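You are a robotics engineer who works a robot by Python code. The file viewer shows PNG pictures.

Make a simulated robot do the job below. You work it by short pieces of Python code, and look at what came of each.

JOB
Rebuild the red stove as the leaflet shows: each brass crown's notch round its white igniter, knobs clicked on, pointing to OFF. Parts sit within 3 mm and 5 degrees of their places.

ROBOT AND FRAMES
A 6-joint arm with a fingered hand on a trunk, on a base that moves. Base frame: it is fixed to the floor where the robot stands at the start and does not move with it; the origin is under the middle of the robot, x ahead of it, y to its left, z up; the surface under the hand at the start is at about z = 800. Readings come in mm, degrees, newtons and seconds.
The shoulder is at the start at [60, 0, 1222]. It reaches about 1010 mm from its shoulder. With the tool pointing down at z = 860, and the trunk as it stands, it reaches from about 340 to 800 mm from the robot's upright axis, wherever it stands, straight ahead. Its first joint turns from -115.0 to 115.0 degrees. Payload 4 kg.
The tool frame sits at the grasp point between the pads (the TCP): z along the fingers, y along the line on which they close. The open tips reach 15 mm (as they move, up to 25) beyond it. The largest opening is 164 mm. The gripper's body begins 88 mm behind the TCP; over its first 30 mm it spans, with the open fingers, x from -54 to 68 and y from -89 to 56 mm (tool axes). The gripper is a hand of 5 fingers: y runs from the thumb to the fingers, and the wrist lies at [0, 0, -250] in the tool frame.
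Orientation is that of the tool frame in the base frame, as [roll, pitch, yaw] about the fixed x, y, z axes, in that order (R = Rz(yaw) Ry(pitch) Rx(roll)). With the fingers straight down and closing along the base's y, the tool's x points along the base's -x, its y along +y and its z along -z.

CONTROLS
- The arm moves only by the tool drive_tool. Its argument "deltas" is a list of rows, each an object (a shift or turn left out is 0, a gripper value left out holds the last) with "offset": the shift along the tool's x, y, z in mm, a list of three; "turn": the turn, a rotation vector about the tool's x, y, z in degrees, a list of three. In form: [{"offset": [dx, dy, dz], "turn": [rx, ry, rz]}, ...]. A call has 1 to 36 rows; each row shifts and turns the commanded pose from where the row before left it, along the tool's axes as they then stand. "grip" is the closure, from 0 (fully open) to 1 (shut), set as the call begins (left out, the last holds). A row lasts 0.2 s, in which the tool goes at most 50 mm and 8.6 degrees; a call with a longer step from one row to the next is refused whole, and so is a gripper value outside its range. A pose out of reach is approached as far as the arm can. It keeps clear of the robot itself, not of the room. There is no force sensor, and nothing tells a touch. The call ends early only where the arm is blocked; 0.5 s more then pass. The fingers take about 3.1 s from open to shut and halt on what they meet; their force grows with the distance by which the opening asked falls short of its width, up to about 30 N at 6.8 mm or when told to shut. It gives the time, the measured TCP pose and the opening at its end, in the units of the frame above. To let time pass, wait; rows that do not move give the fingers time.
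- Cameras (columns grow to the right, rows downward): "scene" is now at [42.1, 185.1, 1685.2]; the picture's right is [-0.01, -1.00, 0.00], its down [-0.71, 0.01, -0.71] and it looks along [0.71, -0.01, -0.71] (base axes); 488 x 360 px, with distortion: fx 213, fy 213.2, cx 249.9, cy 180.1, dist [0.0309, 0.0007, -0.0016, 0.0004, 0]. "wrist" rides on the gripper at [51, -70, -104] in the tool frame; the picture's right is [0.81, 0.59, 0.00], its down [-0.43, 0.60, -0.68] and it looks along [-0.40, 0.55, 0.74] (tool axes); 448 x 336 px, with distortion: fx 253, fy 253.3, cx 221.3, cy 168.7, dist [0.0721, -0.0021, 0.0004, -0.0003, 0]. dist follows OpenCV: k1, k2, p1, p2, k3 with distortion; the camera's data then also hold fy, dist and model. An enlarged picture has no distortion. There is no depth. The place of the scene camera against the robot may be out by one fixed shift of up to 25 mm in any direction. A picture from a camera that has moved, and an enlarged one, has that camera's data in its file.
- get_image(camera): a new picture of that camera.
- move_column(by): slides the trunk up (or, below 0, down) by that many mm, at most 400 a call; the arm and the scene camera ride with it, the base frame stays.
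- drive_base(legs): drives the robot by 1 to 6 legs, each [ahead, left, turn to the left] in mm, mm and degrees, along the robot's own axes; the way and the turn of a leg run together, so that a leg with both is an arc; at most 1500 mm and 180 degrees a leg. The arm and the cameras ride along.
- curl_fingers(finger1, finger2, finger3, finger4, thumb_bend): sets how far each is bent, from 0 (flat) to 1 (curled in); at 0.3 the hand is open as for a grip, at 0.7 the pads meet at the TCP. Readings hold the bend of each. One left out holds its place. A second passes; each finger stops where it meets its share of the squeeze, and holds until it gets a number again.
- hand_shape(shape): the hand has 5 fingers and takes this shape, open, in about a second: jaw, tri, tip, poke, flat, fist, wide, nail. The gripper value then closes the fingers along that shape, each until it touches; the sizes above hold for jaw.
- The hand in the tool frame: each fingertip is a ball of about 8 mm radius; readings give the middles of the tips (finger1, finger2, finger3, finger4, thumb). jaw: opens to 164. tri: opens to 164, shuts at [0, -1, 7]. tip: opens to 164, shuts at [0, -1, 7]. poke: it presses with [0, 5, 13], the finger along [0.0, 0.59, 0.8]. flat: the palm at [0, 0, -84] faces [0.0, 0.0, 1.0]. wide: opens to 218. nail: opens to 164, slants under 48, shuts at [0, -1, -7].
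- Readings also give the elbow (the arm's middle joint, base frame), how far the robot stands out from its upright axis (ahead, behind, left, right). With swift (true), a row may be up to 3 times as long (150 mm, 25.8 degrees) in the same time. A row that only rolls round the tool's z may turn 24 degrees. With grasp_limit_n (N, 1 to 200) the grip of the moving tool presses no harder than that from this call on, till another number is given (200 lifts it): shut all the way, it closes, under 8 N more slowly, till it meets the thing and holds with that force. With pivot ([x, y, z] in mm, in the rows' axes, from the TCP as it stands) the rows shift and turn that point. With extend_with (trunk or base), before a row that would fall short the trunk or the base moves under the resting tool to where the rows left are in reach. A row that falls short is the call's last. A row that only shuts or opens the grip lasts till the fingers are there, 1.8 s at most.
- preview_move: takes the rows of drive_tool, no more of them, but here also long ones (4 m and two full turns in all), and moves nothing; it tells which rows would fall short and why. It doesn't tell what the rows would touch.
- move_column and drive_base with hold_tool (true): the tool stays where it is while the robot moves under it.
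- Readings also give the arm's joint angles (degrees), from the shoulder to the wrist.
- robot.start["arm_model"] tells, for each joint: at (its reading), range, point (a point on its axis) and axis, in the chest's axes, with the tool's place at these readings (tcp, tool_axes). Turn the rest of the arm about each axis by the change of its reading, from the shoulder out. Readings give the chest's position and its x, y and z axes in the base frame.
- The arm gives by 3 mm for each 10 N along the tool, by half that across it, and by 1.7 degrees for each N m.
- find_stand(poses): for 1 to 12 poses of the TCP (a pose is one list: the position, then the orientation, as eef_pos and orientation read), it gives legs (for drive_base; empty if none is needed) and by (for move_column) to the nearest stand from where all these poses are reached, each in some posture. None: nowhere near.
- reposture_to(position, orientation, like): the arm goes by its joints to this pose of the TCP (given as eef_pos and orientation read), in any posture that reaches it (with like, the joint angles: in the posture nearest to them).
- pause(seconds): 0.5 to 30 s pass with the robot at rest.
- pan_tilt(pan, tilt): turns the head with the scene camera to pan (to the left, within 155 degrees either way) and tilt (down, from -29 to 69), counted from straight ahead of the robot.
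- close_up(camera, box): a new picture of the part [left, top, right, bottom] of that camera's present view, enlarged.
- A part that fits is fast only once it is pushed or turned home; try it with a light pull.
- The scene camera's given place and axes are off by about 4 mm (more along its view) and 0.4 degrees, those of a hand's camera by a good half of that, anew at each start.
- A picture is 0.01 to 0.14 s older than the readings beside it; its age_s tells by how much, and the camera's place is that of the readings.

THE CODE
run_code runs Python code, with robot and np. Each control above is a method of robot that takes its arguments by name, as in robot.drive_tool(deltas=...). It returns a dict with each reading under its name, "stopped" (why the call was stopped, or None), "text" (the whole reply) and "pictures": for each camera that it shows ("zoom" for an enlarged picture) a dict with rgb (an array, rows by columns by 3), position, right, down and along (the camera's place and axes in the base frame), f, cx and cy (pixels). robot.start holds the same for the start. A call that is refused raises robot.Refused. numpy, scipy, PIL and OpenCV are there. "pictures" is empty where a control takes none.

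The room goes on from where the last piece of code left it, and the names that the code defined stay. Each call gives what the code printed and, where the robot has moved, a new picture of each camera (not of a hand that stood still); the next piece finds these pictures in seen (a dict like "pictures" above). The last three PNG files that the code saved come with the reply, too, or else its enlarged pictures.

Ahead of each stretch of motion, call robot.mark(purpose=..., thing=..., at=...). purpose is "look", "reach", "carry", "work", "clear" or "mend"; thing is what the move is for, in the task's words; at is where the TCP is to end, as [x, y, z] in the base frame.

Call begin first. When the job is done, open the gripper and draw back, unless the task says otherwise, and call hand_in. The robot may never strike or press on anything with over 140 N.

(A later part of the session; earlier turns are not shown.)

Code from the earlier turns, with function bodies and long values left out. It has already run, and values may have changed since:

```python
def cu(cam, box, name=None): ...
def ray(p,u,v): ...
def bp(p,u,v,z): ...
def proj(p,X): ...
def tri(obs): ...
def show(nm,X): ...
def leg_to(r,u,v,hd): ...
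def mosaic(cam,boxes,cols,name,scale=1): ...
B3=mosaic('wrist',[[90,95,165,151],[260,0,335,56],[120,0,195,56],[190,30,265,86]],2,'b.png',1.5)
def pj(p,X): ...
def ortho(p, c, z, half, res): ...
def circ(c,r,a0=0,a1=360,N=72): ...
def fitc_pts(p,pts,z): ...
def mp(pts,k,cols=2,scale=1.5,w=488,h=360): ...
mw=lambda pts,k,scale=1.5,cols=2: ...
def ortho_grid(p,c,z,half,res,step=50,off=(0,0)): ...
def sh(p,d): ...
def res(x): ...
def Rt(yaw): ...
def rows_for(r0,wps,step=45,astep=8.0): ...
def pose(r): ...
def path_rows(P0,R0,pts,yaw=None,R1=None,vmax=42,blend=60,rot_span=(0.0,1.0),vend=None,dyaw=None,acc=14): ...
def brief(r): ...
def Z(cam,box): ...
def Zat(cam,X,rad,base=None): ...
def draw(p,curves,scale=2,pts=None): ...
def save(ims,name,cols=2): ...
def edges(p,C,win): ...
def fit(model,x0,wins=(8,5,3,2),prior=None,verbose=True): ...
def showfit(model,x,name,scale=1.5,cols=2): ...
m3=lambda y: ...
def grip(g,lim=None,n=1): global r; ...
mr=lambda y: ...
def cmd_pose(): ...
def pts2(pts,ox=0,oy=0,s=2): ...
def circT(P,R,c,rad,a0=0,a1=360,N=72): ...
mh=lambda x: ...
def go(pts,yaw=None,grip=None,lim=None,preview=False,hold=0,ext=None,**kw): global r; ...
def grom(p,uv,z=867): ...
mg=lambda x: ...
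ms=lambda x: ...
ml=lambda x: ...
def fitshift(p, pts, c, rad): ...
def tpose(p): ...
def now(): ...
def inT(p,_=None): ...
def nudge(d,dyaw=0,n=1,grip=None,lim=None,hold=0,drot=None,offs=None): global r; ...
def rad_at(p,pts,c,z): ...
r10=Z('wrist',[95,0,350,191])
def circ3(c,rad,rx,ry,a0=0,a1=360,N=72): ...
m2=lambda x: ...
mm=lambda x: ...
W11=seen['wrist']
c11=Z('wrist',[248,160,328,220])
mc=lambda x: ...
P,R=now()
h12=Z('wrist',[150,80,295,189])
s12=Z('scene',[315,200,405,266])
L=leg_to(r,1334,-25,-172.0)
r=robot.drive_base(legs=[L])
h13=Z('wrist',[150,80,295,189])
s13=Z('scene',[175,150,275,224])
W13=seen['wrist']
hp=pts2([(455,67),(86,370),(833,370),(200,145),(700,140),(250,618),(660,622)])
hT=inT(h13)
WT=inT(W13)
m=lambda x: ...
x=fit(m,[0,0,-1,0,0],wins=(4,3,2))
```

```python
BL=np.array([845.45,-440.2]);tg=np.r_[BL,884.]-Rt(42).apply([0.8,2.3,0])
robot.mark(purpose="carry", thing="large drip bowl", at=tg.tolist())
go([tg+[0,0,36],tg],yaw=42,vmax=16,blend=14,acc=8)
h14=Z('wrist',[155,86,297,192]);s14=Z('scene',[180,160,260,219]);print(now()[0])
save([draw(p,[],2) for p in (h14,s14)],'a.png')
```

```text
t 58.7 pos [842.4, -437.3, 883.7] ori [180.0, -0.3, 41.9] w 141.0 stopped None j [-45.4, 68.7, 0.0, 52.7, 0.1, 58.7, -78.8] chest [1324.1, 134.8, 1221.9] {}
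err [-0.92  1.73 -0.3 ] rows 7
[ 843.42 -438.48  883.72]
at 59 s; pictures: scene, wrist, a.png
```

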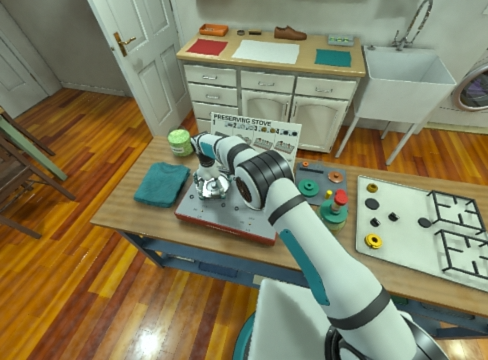

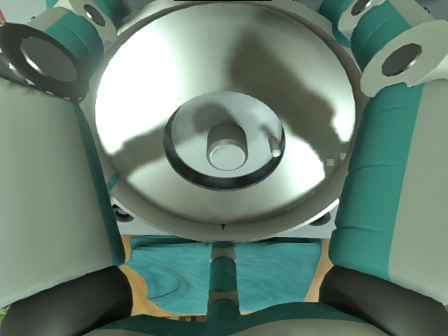

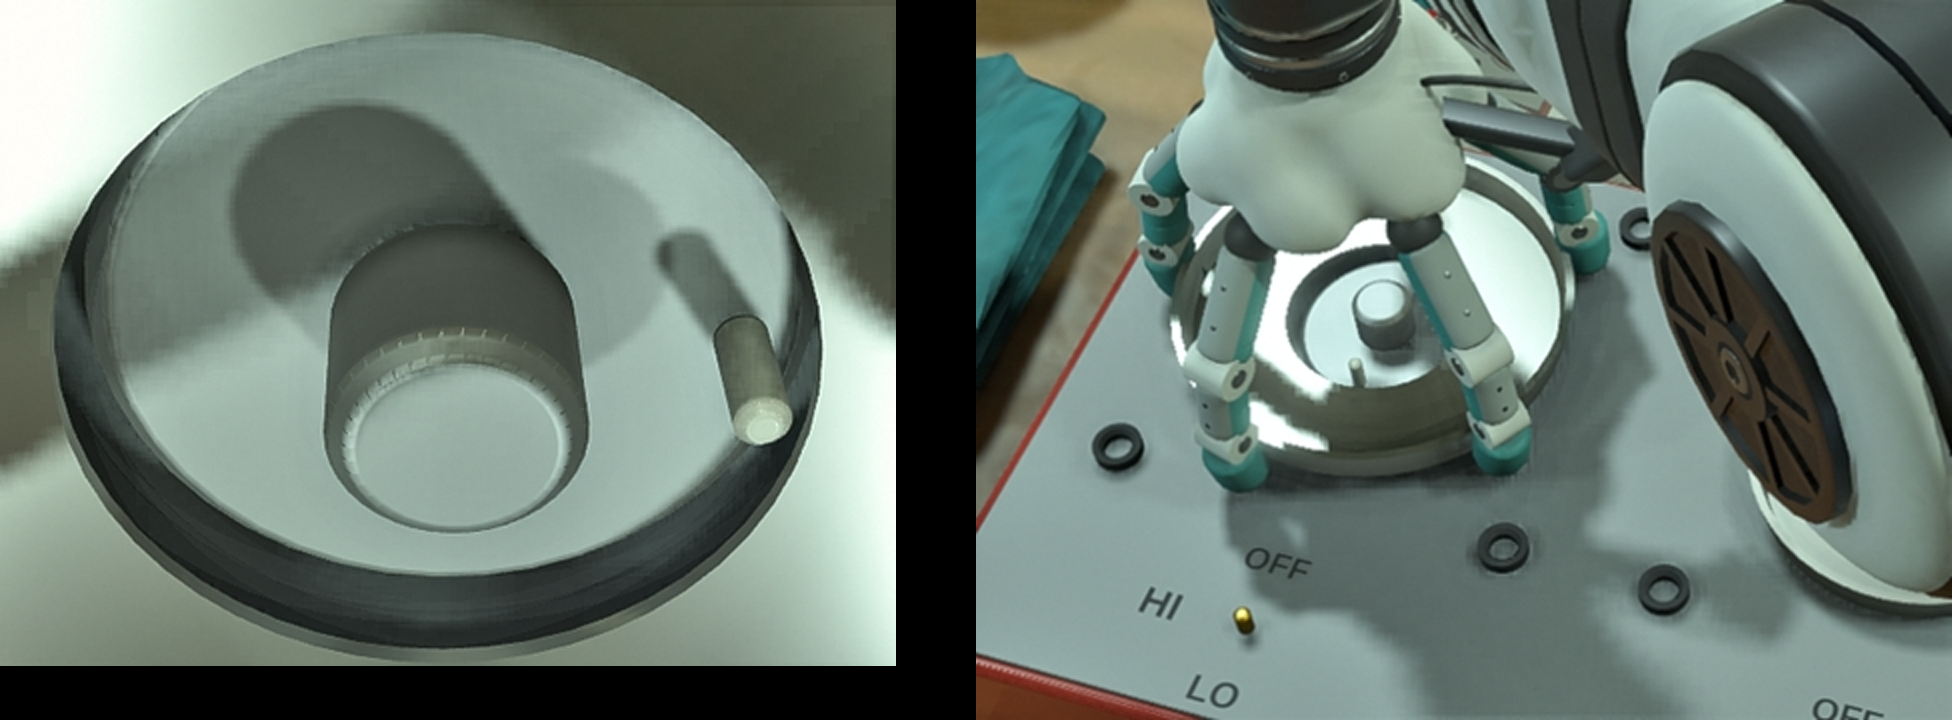

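```python
hp=pts2([(445,33),(54,340),(823,340),(200,95),(700,112),(250,622),(640,618),(440,661)])
for z in (873,874,875): print(fitc_pts(h14,hp,z))
print('spig',fitc_pts(h14,pts2([(333,305),(375,249),(452,223),(530,250),(573,300)]),869.3))
print('top flat',fitc_pts(h14,pts2([(114,310),(200,478),(450,572),(700,478)]),869.3))
```

```text
(array([ 846.06, -441.34,  873.  ]), np.float64(34.98), 0.39)
(array([ 845.96, -440.56,  874.  ]), np.float64(34.67), 0.38)
(array([ 845.85, -439.79,  875.  ]), np.float64(34.37), 0.38)
spig (array([ 846.76, -436.38,  869.3 ]), np.float64(11.06), 0.16)
top flat (array([ 846.82, -436.37,  869.3 ]), np.float64(30.27), 0.15)
at 59 s; pictures: none, as the robot has not moved
```

```python
hT=inT(h14)
m0=lambda x:[(hT,circ(x[:3],34.0))]
x0=fit(m0,[0.8,2.3,9.5],wins=(6,3,2))
m=lambda x:[(hT,circ3(x[:3],34.0,x[3],x[4]))]
x=fit(m,[*x0,0,0],wins=(4,3,2))
P,R=tpose(h14);print(P+R.apply(x[:3]),P+R.apply(x0[:3]),R.as_euler('xyz',degrees=True))
# scene: local shift from the spigot, then the hole
Ds=fitshift(s14,pts2([(1353,303),(1378,280),(1406,300),(1380,321)],976),np.array([846.8,-436.4,887.0]),10);print(Ds)
for z in (872,874,876,878): print(fitc_pts(sh(s14,Ds),pts2([(1286,318),(1310,268),(1370,245),(1320,379),(1370,388),(1425,375)],976),z))
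print('ign base scene',bp(sh(s14,Ds),*pts2([(1359,383)],976)[0],869.3),'wrist',bp(h14,*pts2([(741,338)])[0],869.3))
print(tri([(h14,*pts2([(764,429)])[0]),(sh(s14,Ds),*pts2([(1356,362)],976)[0])]))
save([draw(hT,[m(x)[0][1],m0(x0)[0][1]]),draw(s14,[])],'a.png')
```

```text
fit [0.52, 2.15, 9.66] n 63 inl 51 med 0.32
fit [0.44, 2.52, 10.45, -0.99, 1.06] n 69 inl 62 med 0.26
[ 845.5  -440.03  873.28] [ 845.3  -439.69  874.07] [179.87  -0.37  42.07]
res [-0.24 -0.47 -0.26 -0.44]
[  7.13 -13.6  -15.79]
(array([ 843.76, -441.47,  872.  ]), np.float64(34.18), 0.62)
(array([ 845.  , -440.56,  874.  ]), np.float64(34.09), 0.62)
(array([ 846.24, -439.66,  876.  ]), np.float64(34.0), 0.62)
(array([ 847.48, -438.75,  878.  ]), np.float64(33.92), 0.62)
ign base scene [ 872.67 -434.76  869.3 ] wrist [ 872.95 -434.57  869.3 ]
(array([ 872.61, -433.92,  883.09]), [0.07, 0.07])
at 59 s; pictures: a.png
```

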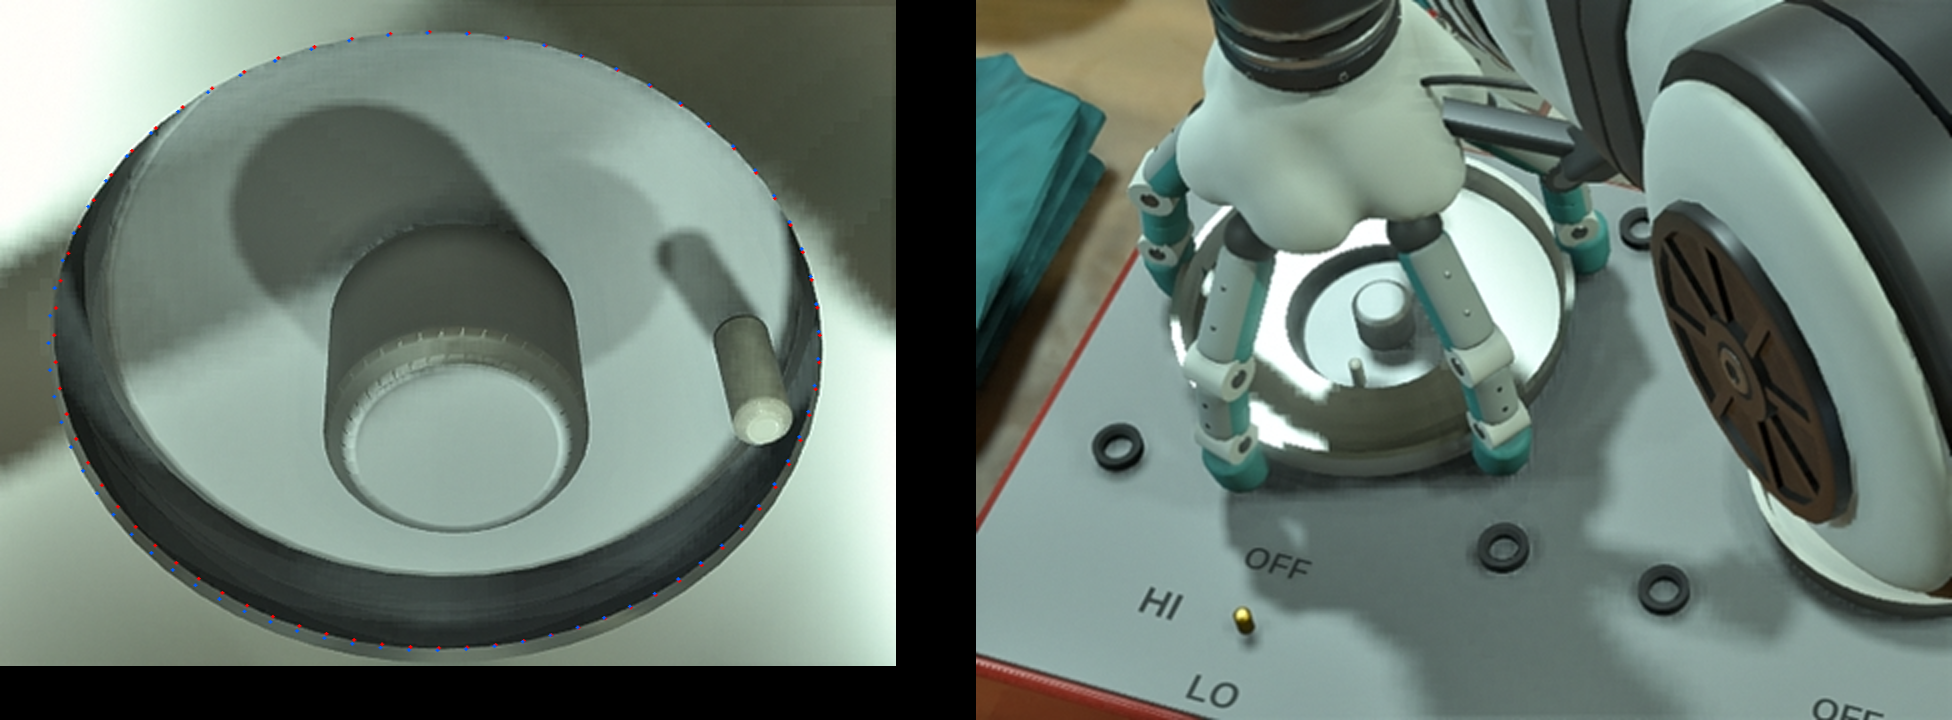

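```python
nudge([1.0,3.0,-2.0],n=2)
h15=Z('wrist',[155,86,297,192]);s15=Z('scene',[180,160,260,219])
hT=inT(h15);P,R=tpose(h15)
print('hole',P+R.apply(inT(h14)['position']*0+tpose(h14)[1].inv().apply(np.array([845.8,-439.4,875.5])-tpose(h14)[0])))
def spig(p,c0,z=869.3,rad=11.05,wins=(14,8,4,2)):
    az=np.degrees(np.arctan2(p['position'][1]-c0[1],p['position'][0]-c0[0]))
    m=lambda x:[(p,circ([x[0],x[1],z],rad,az-70,az+70,40))]
    x=fit(m,c0[:2],wins=wins);return x,m(x)[0][1]
x,c=spig(h15,[846.8,-436.4])
save([draw(h15,[c]),draw(s15,[])],'a.png')
```

```text
t 59.5 pos [844.1, -436.2, 881.9] ori [180.0, -0.3, 41.9] w 141.0 stopped None j [-45.3, 68.5, 0.0, 53.4, 0.1, 58.2, -78.9] chest [1324.2, 134.9, 1221.9] {}
settled [ 842.06 -437.64  881.54] [179.81  -0.21  42.14] moved [-1.35  0.84 -2.19] asked [ 1.  3. -2.]
hole [ 844.44 -438.58  873.31]
fit [846.18, -437.26] n 21 inl 12 med 0.65
at 60 s; pictures: scene, wrist, a.png
```

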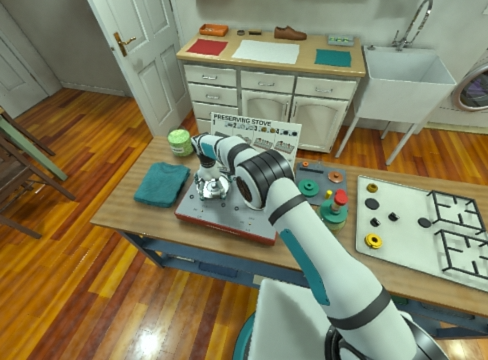

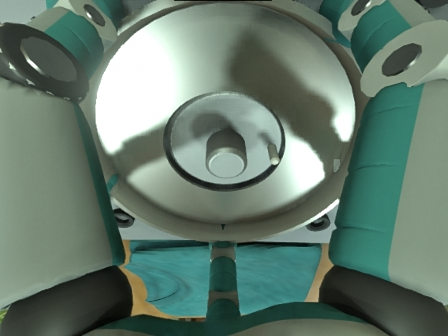

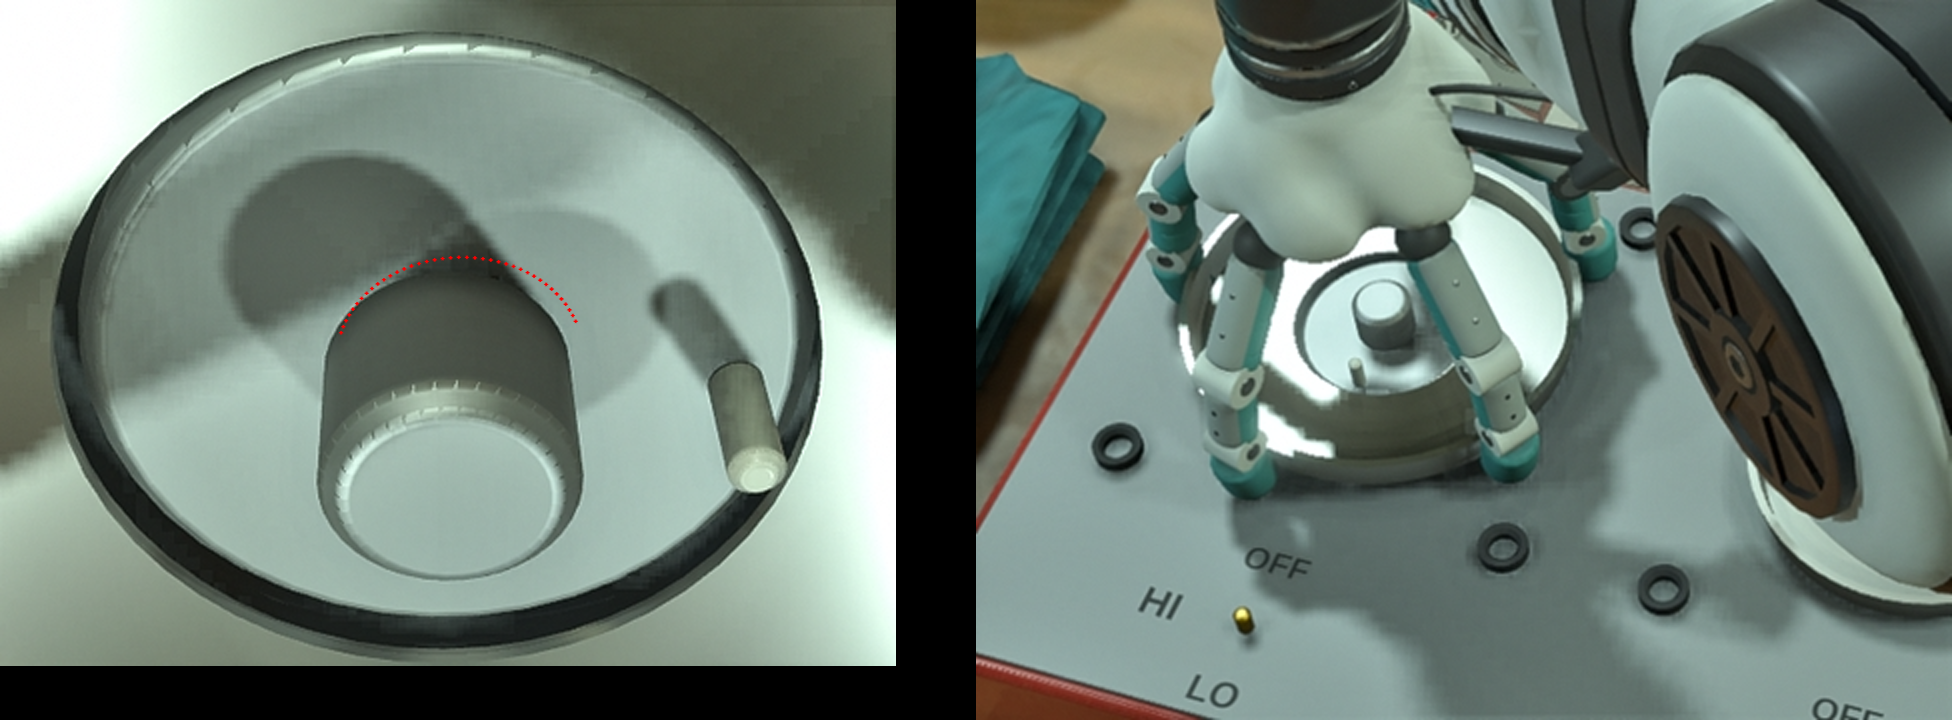

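```python
print('spig',fitc_pts(h15,pts2([(327,355),(370,297),(446,270),(524,297),(567,350)]),869.3))
print('top flat',fitc_pts(h15,pts2([(111,340),(200,522),(445,614),(700,516),(440,62)]),869.3))
print('hole',P+R.apply(tpose(h14)[1].inv().apply(np.array([845.8,-439.4,875.5])-tpose(h14)[0])))
```

```text
spig (array([ 845.23, -438.87,  869.3 ]), np.float64(10.97), 0.18)
top flat (array([ 845.55, -439.04,  869.3 ]), np.float64(30.52), 0.29)
hole [ 844.44 -438.58  873.31]
at 60 s; pictures: none, as the robot has not moved
```

```python
robot.mark(purpose="clear", thing="large drip bowl", at=[844,-436,925])
nudge(None,offs=[[0.7,-0.3,-0.5],[0,0,0],[0,0,0],[0,0,5],[0,0,15],[0,0,20]],grip=0.0)
h16=Z('wrist',[85,0,365,210]);s16=Z('scene',[180,160,260,219])
m=lambda x:[(h16,circ3(x[:3],74,0,0))]
x=fit(m,[845.5,-438,876.3],wins=(8,4,2))
x2=fit(lambda x:[(h16,circ3(x[:3],74,x[3],x[4]))],[*x,0,0],wins=(3,2))
save([draw(h16,[m(x)[0][1]]),draw(s16,[])],'a.png')
```

```text
t 62.2 pos [846.4, -436.7, 922.7] ori [180.0, -0.2, 41.9] w 163.8 stopped None j [-45.4, 63.9, 0.0, 55.9, 0.1, 60.3, -78.7] chest [1324.3, 135.0, 1221.8] {}
settled [ 844.79 -437.61  921.81] [179.91  -0.22  42.02] moved [ 2.73  0.03 40.27] asked [ 0.7 -0.3 39.5]
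fit [844.47, -438.58, 874.76] n 46 inl 30 med 0.59
fit [844.37, -439.01, 876.93, 2.12, 0.19] n 49 inl 37 med 0.38
at 62 s; pictures: scene, wrist, a.png
```

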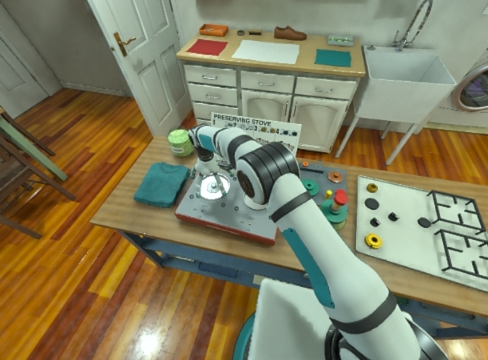

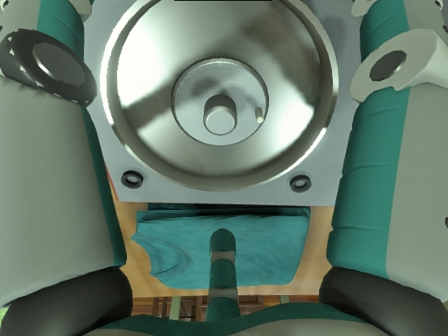

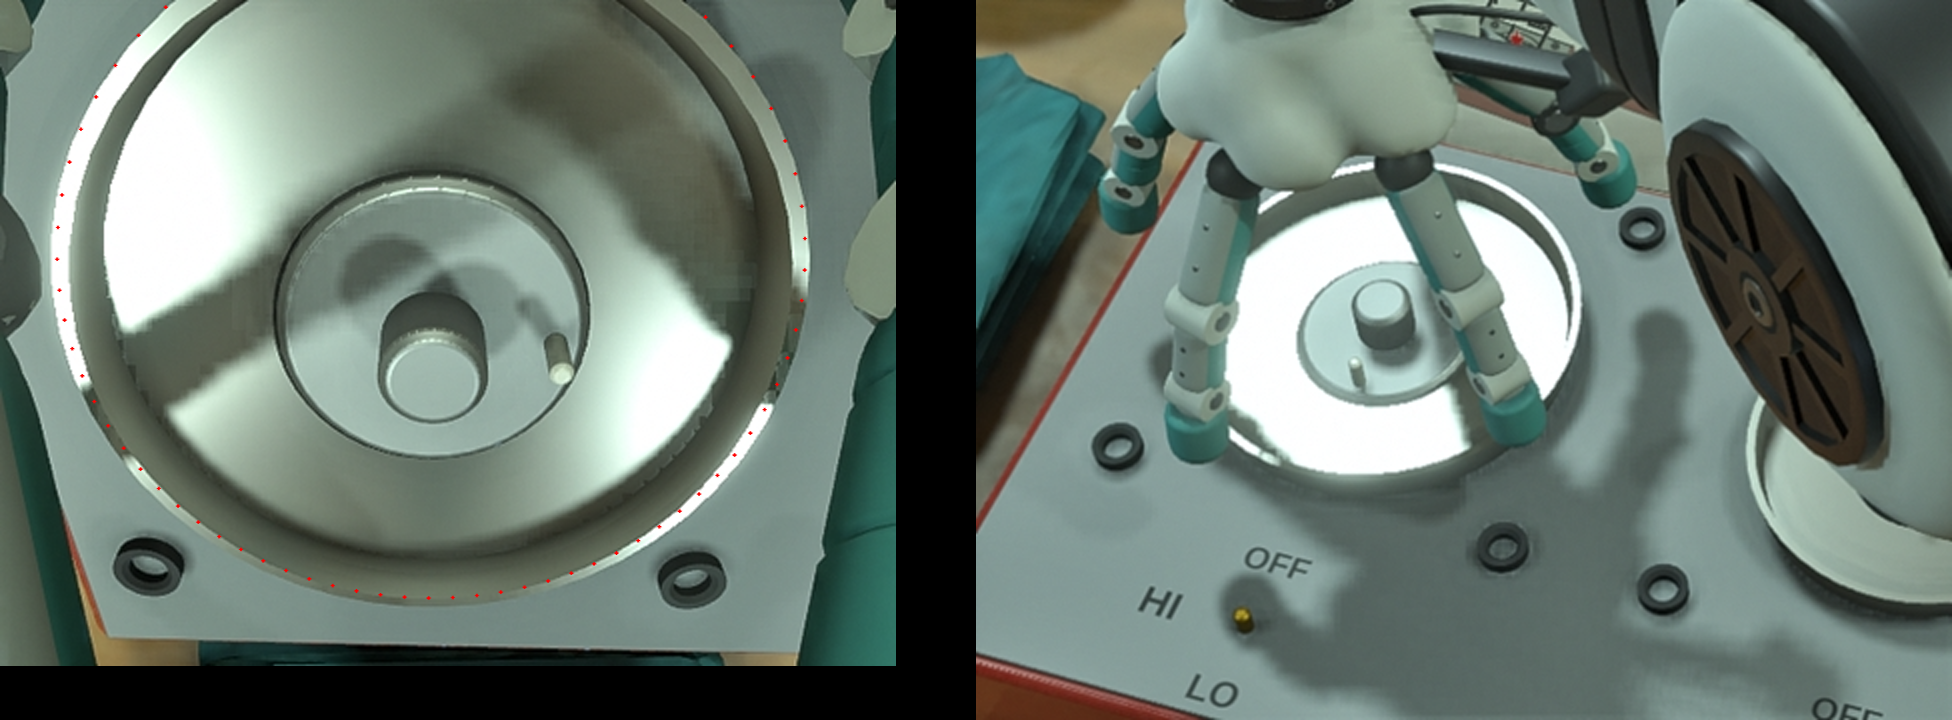

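```python
for z in (875,877,879): print('rimL',fitc_pts(h16,pts2([(50,265),(811,265),(435,606),(142,480),(720,486),(150,12),(722,14)]),z))
print('top flat',fitc_pts(h16,pts2([(288,320),(433,193),(578,320),(433,455)]),869.3))
for z in (863,865,867): print('hole',fitc_pts(h16,pts2([(274,315),(433,170),(591,315),(330,205),(540,207)]),z))
for z in (875,877,879): print('rimS',fitc_pts(r10,pts2([(65,325),(815,325),(440,661),(430,1),(160,558),(720,552),(160,110),(715,105)]),z))
for z in (866,868): print('grommets',bp(h16,*pts2([(148,573)])[0],z),bp(h16,*pts2([(692,585)])[0],z))
# notch of the large crown
c=np.array([832.05,266.85])
for z in (817,819,821):
    q=[bp(B3[1],*mw([pt],1)[0],z)[:2]-c for pt in ((1235,160),(1229,233))]
    print('L',z,[(round(np.linalg.norm(v),1),round(np.degrees(np.arctan2(v[1],v[0])),1)) for v in q],np.linalg.norm(q[0]-q[1]))
    q=[bp(c11,*pts2([pt],976)[0],z)[:2]-[832.32,266.21] for pt in ((1746,375),(1721,435))]
    print('L',z,[(round(np.linalg.norm(v),1),round(np.degrees(np.arctan2(v[1],v[0])),1)) for v in q],np.linalg.norm(q[0]-q[1]))
    q=[bp(B3[0],*mw([pt],0)[0],z)[:2]-[553.0,257.81] for pt in ((237,357),(279,381))]
    print('S',z,[(round(np.linalg.norm(v),1),round(np.degrees(np.arctan2(v[1],v[0])),1)) for v in q],np.linalg.norm(q[0]-q[1]))
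print('ign dir L',np.degrees(np.arctan2(-438.31+440.25,871.6-845.47)),np.degrees(np.arctan2(-434.57+436.38,872.95-846.79)),'S',np.degrees(np.arctan2(-228.4+229.81,851.01-831.57)))
```

```text
rimL (array([ 844.91, -439.46,  875.  ]), np.float64(75.79), 0.41)
rimL (array([ 844.79, -438.29,  877.  ]), np.float64(74.78), 0.4)
rimL (array([ 844.67, -437.12,  879.  ]), np.float64(73.77), 0.39)
top flat (array([ 844.79, -438.53,  869.3 ]), np.float64(30.52), 0.02)
hole (array([ 844.95, -440.36,  863.  ]), np.float64(34.41), 0.09)
hole (array([ 844.83, -439.27,  865.  ]), np.float64(33.99), 0.09)
hole (array([ 844.72, -438.17,  867.  ]), np.float64(33.57), 0.09)
rimS (array([ 831.61, -231.94,  875.  ]), np.float64(65.34), 0.59)
rimS (array([ 831.75, -230.69,  877.  ]), np.float64(64.42), 0.58)
rimS (array([ 831.88, -229.44,  879.  ]), np.float64(63.49), 0.57)
grommets [ 774.33 -519.51  866.  ] [ 924.63 -509.19  866.  ]
grommets [ 775.1 -517.4  868. ] [ 923.51 -507.21  868.  ]
L 817 [(np.float64(30.8), np.float64(-11.6)), (np.float64(31.0), np.float64(-28.1))] 8.846883491363554
L 817 [(np.float64(31.4), np.float64(-16.3)), (np.float64(32.2), np.float64(-32.1))] 8.804546312214521
S 817 [(np.float64(25.5), np.float64(-166.7)), (np.float64(25.7), np.float64(-148.0))] 8.295698394020214
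L 819 [(np.float64(30.2), np.float64(-10.5)), (np.float64(30.3), np.float64(-27.2))] 8.795686248936628
L 819 [(np.float64(30.4), np.float64(-12.0)), (np.float64(30.6), np.float64(-28.4))] 8.707739865681077
S 819 [(np.float64(23.8), np.float64(-167.6)), (np.float64(24.0), np.float64(-147.7))] 8.247690880165926
L 821 [(np.float64(29.7), np.float64(-9.3)), (np.float64(29.6), np.float64(-26.2))] 8.744489006509767
L 821 [(np.float64(29.6), np.float64(-7.5)), (np.float64(29.1), np.float64(-24.3))] 8.610933419147681
S 821 [(np.float64(22.2), np.float64(-168.7)), (np.float64(22.2), np.float64(-147.4))] 8.199683366311612
ign dir L 4.246086919720235 3.9579643918110654 S 4.148447963817359
at 62 s; pictures: none, as the robot has not moved
```

```python
robot.mark(purpose="reach", thing="large brass crown", at=[832,267,868])
go([[843,-400,990],[838,-130,1090],[832,215,1090],[832,267,960],[832,267,868]],yaw=-72.5,grip=0.53,blend=80)
c17=Z('wrist',[155,40,295,145]);s17=Z('scene',[335,195,415,254]);print(r['fingertips'])
save([draw(p,[],2) for p in (c17,s17)],'a.png')
```

```text
t 68.2 pos [833.9, 266.7, 869.3] ori [179.9, -0.3, -72.4] w 77.0 stopped None j [25.5, 38.8, 0.0, 116.9, 0.8, 24.2, -35.9] chest [1325.7, 139.9, 1222.2] {}
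err [ 1.9 -0.3  1.3] rows 25
[[44.0, -14.2, 6.9], [27.1, 38.1, 6.3], [-26.9, 37.5, 7.4], [-43.8, -14.1, 7.1], [-0.3, -46.9, 6.7]]
at 68 s; pictures: scene, wrist, a.png
```

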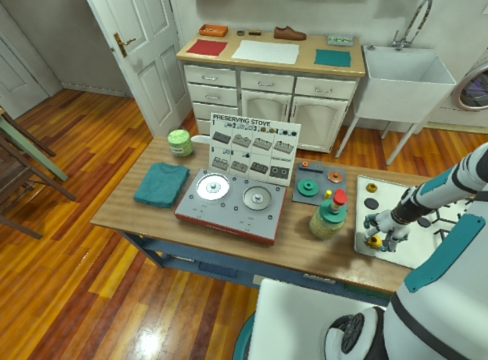

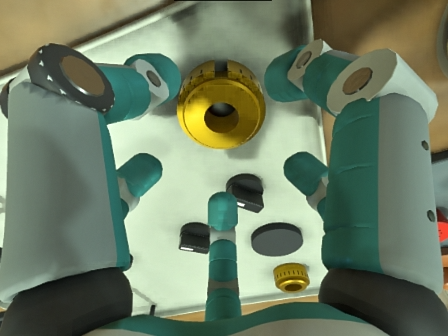

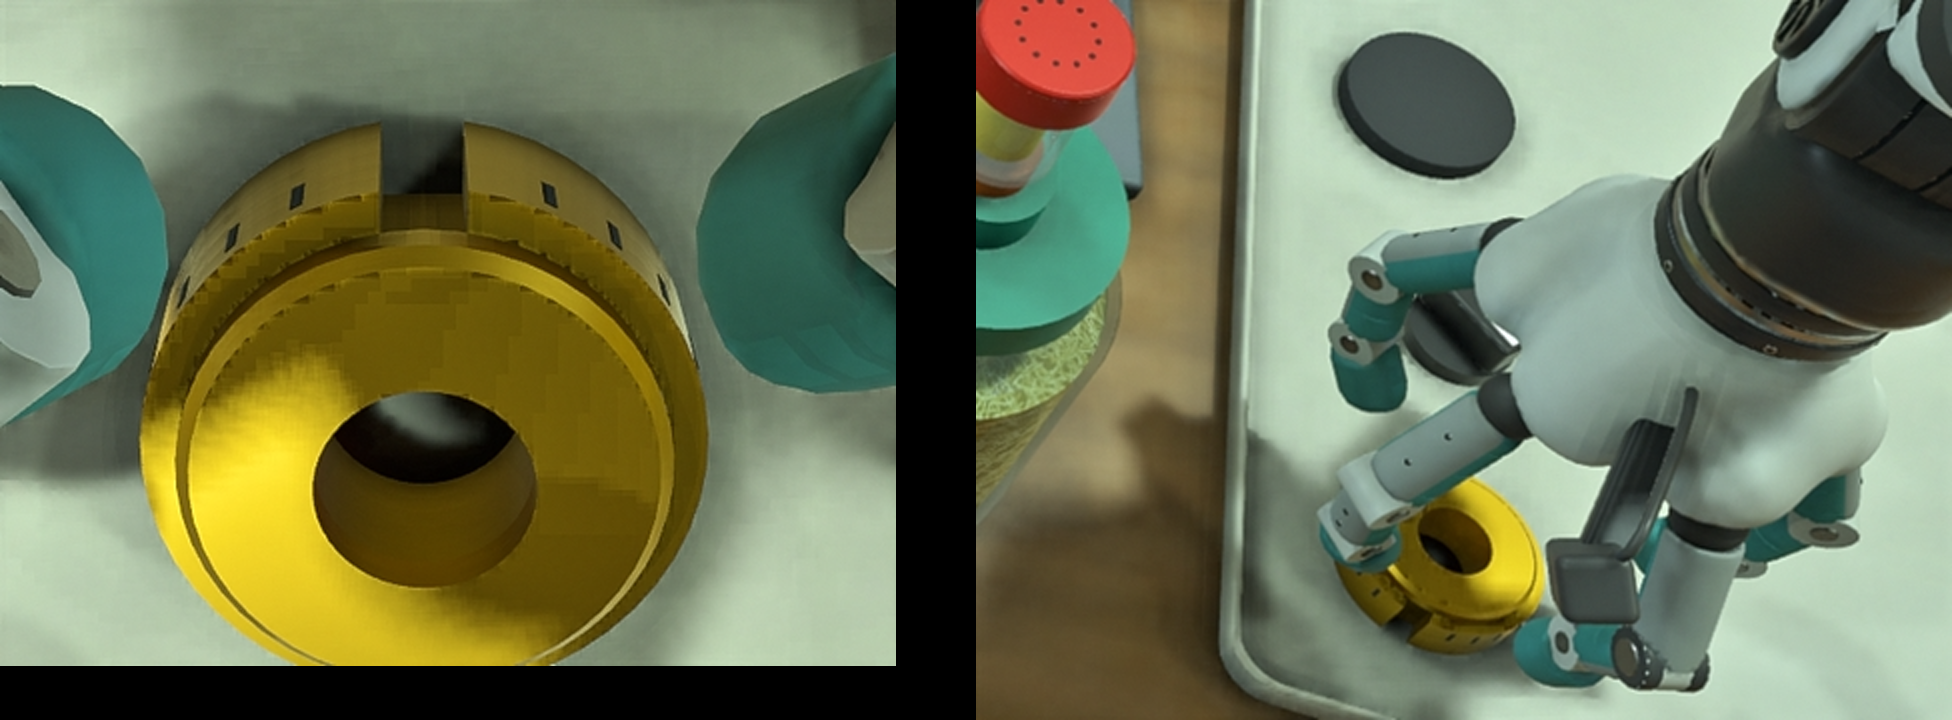

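```python
W17=seen['wrist'];S17=seen['scene']
st17=[Z('scene',[175,160,255,219]),Z('scene',[215,170,295,229])]
k17a=Z('wrist',[208,165,283,221]);k17b=Z('wrist',[160,210,235,266]);cap17=Z('wrist',[240,212,315,268]);cs17=Z('wrist',[254,250,329,306])
m=lambda x:[(c17,circ([x[0],x[1],x[2]],11.6)),(c17,circ([x[0],x[1],x[2]],x[3]))]
a=fitc_pts(c17,pts2([(313,487),(425,392),(537,487),(425,588)]),825);print(a)
x=fit(lambda x:[(c17,circ([x[0],x[1],825],x[2]))],[*a[0][:2],11.6],wins=(4,2));cL=x[:2]
y=fit(lambda y:[(c17,circ([cL[0],cL[1],825],y[0]))],[24.5],wins=(4,2))
for z in (802,820):
  for pt in ([(381,122),(464,122)] if z==802 else [(381,196),(468,196)]):
    v=bp(c17,*pts2([pt])[0],z)[:2]-cL;print(z,np.linalg.norm(v),np.degrees(np.arctan2(v[1],v[0])))
print('tray edge',[bp(W17,u,v,808) for u,v in ((120,35),(200,3),(315,20),(325,140))])
print('tray edge W11',[bp(W11,u,v,808) for u,v in ((346,100),(346,150),(250,236),(150,253))])
print(now()[0],cmd_pose()[0],r['eef_pos'])
save([draw(c17,[circ([*cL,825],11.6),circ([*cL,825],y[0]),circ([*cL,820],30),circ([*cL,802],30)]),draw(st17[0],[]),draw(k17a,[]),draw(cap17,[])],'a.png')
```

```text
(array([829.46, 266.82, 825.  ]), np.float64(11.65), 0.02)
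fit [829.52, 266.84, 11.63] n 72 inl 72 med 0.02
fit [24.42] n 61 inl 60 med 0.25
802 29.902318417992007 -10.056751355222216
802 29.859109615272352 -26.34015723076596
820 29.438905343544445 -10.420525009357732
820 29.425279371686926 -26.39402501207837
tray edge [array([890.44, 308.51, 808.  ]), array([890.61, 258.56, 808.  ]), array([862.35, 200.31, 808.  ]), array([774.65, 198.48, 808.  ])]
tray edge W11 [array([892.94, 355.92, 808.  ]), array([893.63, 301.93, 808.  ]), array([773.38, 187.29, 808.  ]), array([626.2 , 190.81, 808.  ])]
[832.48 266.58 868.73] [831.81 267.07 867.96] [833.9, 266.7, 869.3]
at 68 s; pictures: scene, wrist, a.png
```

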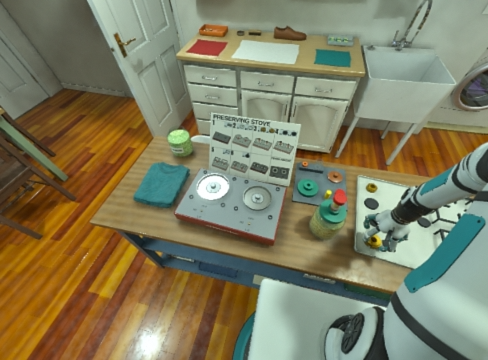

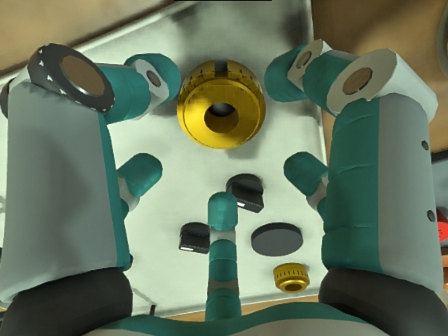

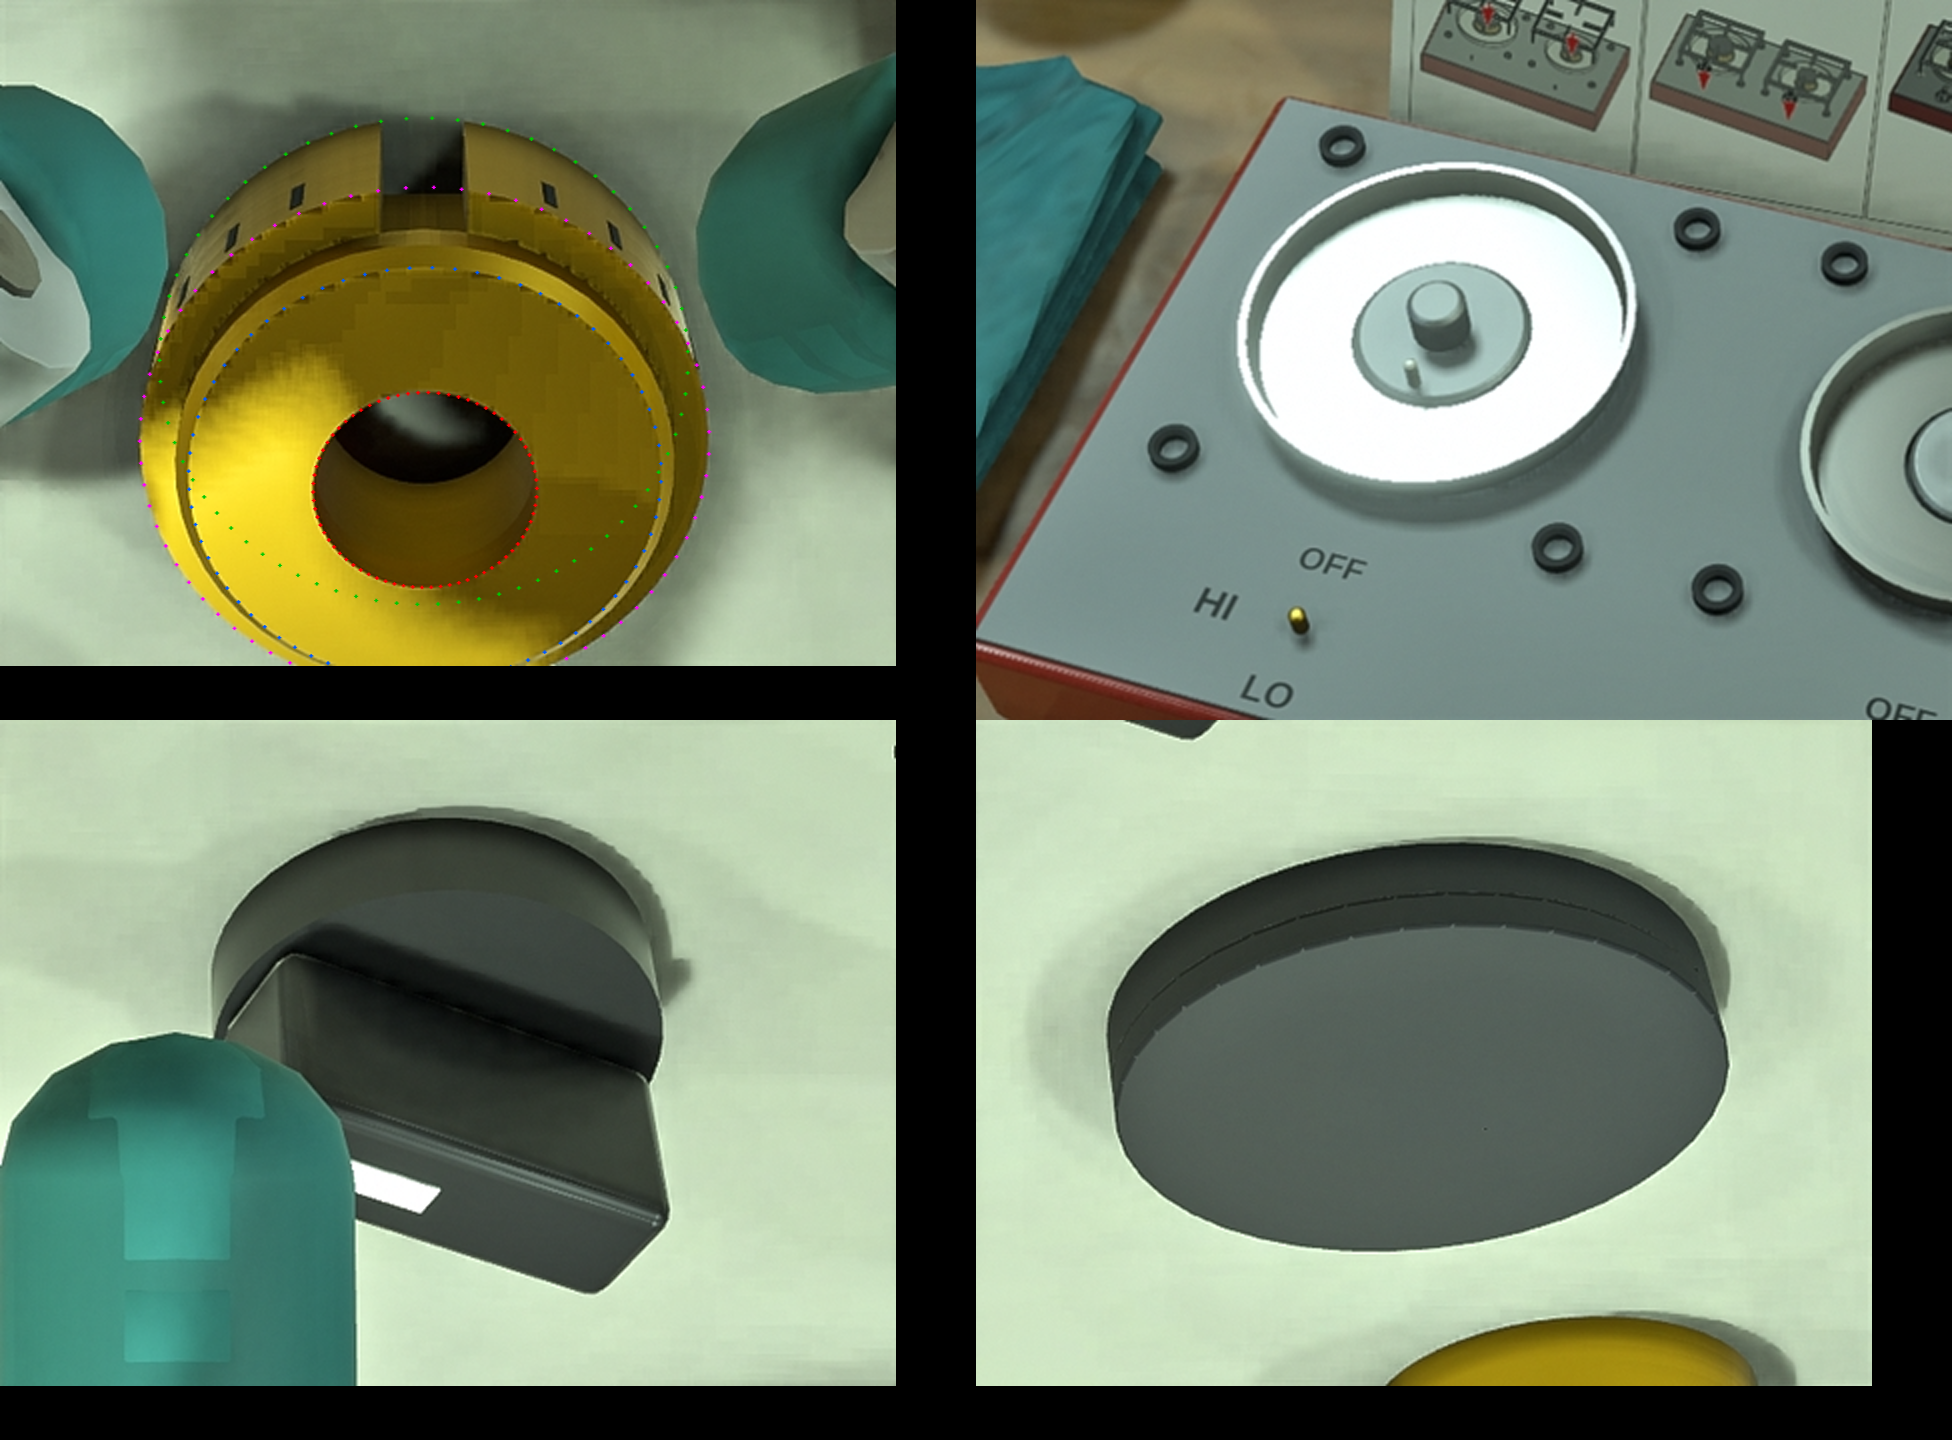

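```python
robot.mark(purpose="reach", thing="large brass crown", at=[829,267,822])
go([[829,267.3,845],[829,267.3,822]],yaw=-72.5,vmax=22,blend=15)
grip(1.0,lim=12)
c18=Z('wrist',[150,75,295,184]);s18=Z('scene',[335,205,415,264])
save([draw(p,[],2) for p in (c18,s18)],'a.png')
```

```text
t 69.4 pos [828.2, 267.4, 820.7] ori [180.0, -0.2, -72.4] w 77.0 stopped None j [25.4, 46.1, 0.0, 113.7, 1.0, 20.1, -36.1] chest [1325.6, 140.0, 1222.2] {}
err [-0.8  0.1 -1.3] rows 4
t 70.9 pos [828.4, 267.3, 820.5] ori [180.0, -0.2, -72.4] w 57.6 stopped None j [25.4, 46.1, 0.0, 113.8, 1.0, 20.0, -36.1] chest [1325.5, 140.0, 1222.1] {}
[[32.7, -11.1, 6.4], [19.1, 26.4, 6.2], [-20.5, 28.2, 5.5], [-33.5, -11.7, 6.4], [-0.2, -36.8, 5.7]]
at 71 s; pictures: scene, wrist, a.png
```

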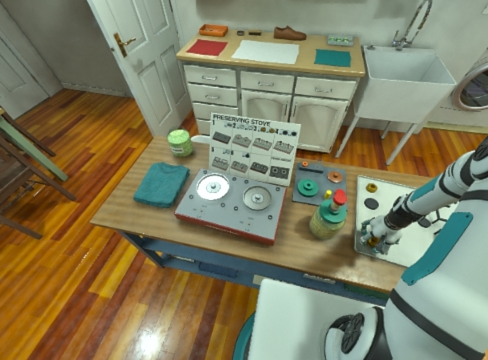

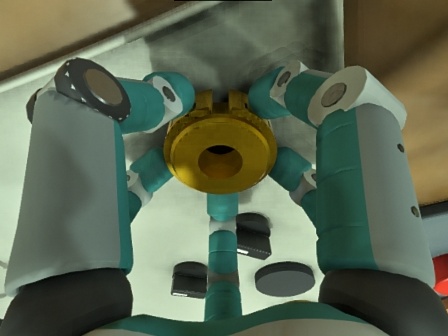

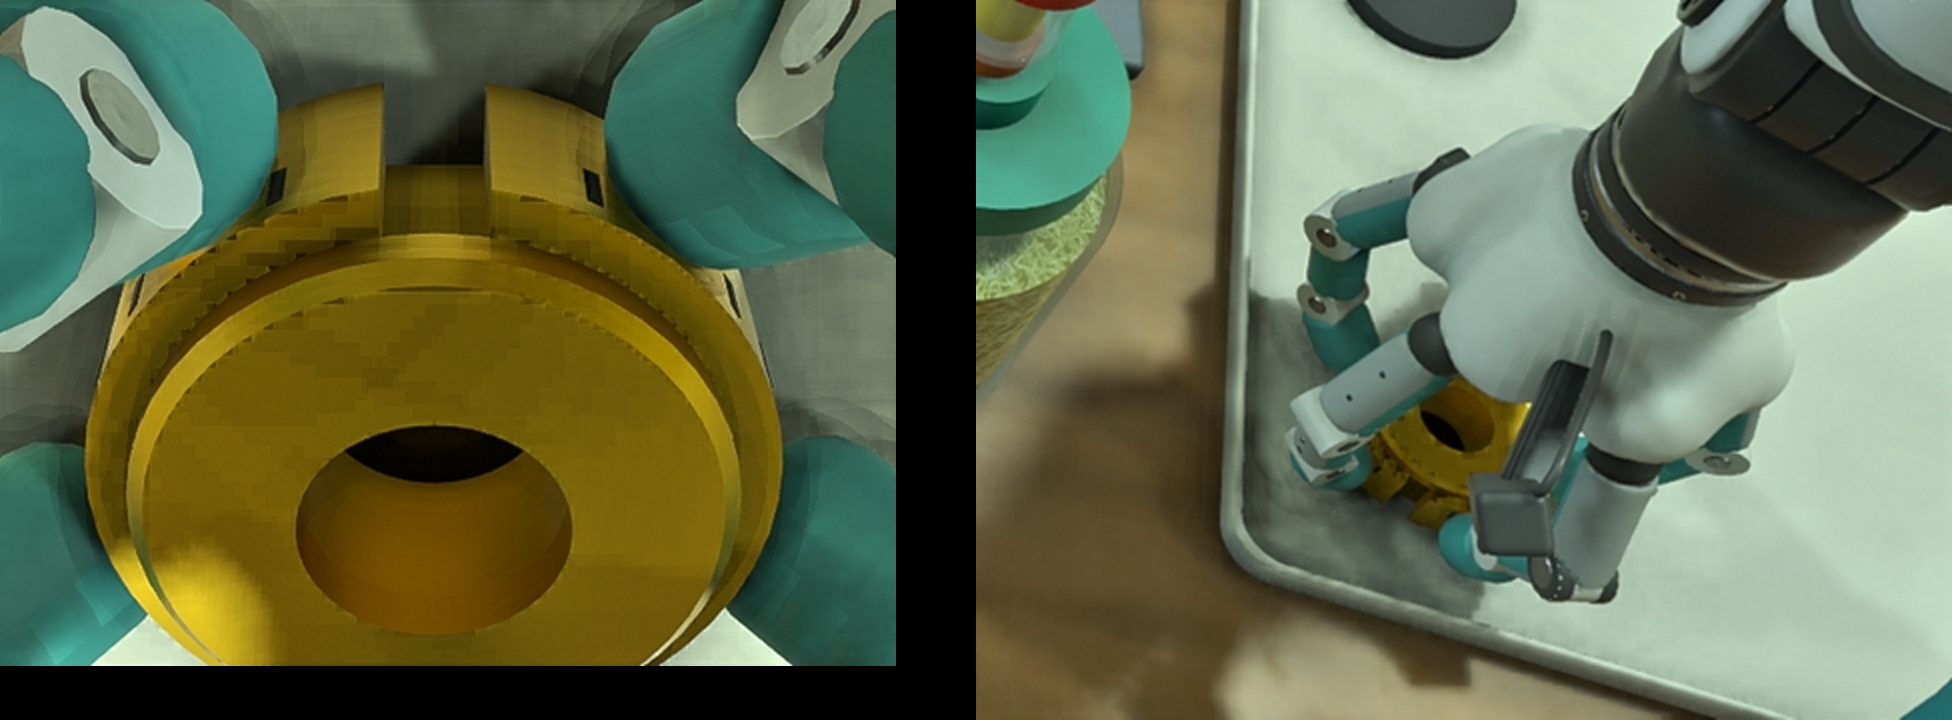

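```python
robot.mark(purpose="carry", thing="large brass crown", at=[845.3,-438.3,917])
go([[829,267,960],[831,215,1095],[838,-130,1095],[845.3,-438.3,990],[845.3,-438.3,917]],yaw=-50.1,blend=80,rot_span=(0.08,0.92))
c19=Z('wrist',[150,75,295,184]);d19=Z('wrist',[165,35,280,121]);s19=Z('scene',[180,160,260,219])
save([draw(p,[],2) for p in (c19,d19,s19)],'a.png')
```

```text
t 77.4 pos [848.6, -438.4, 917.9] ori [-180.0, -0.2, -50.1] w 56.6 stopped None j [-45.6, 64.2, 0.0, 56.2, 0.3, 59.4, 13.4] chest [1324.5, 136.4, 1220.6] {}
err [ 3.3 -0.1  0.9] rows 26
at 77 s; pictures: scene, wrist, a.png
```

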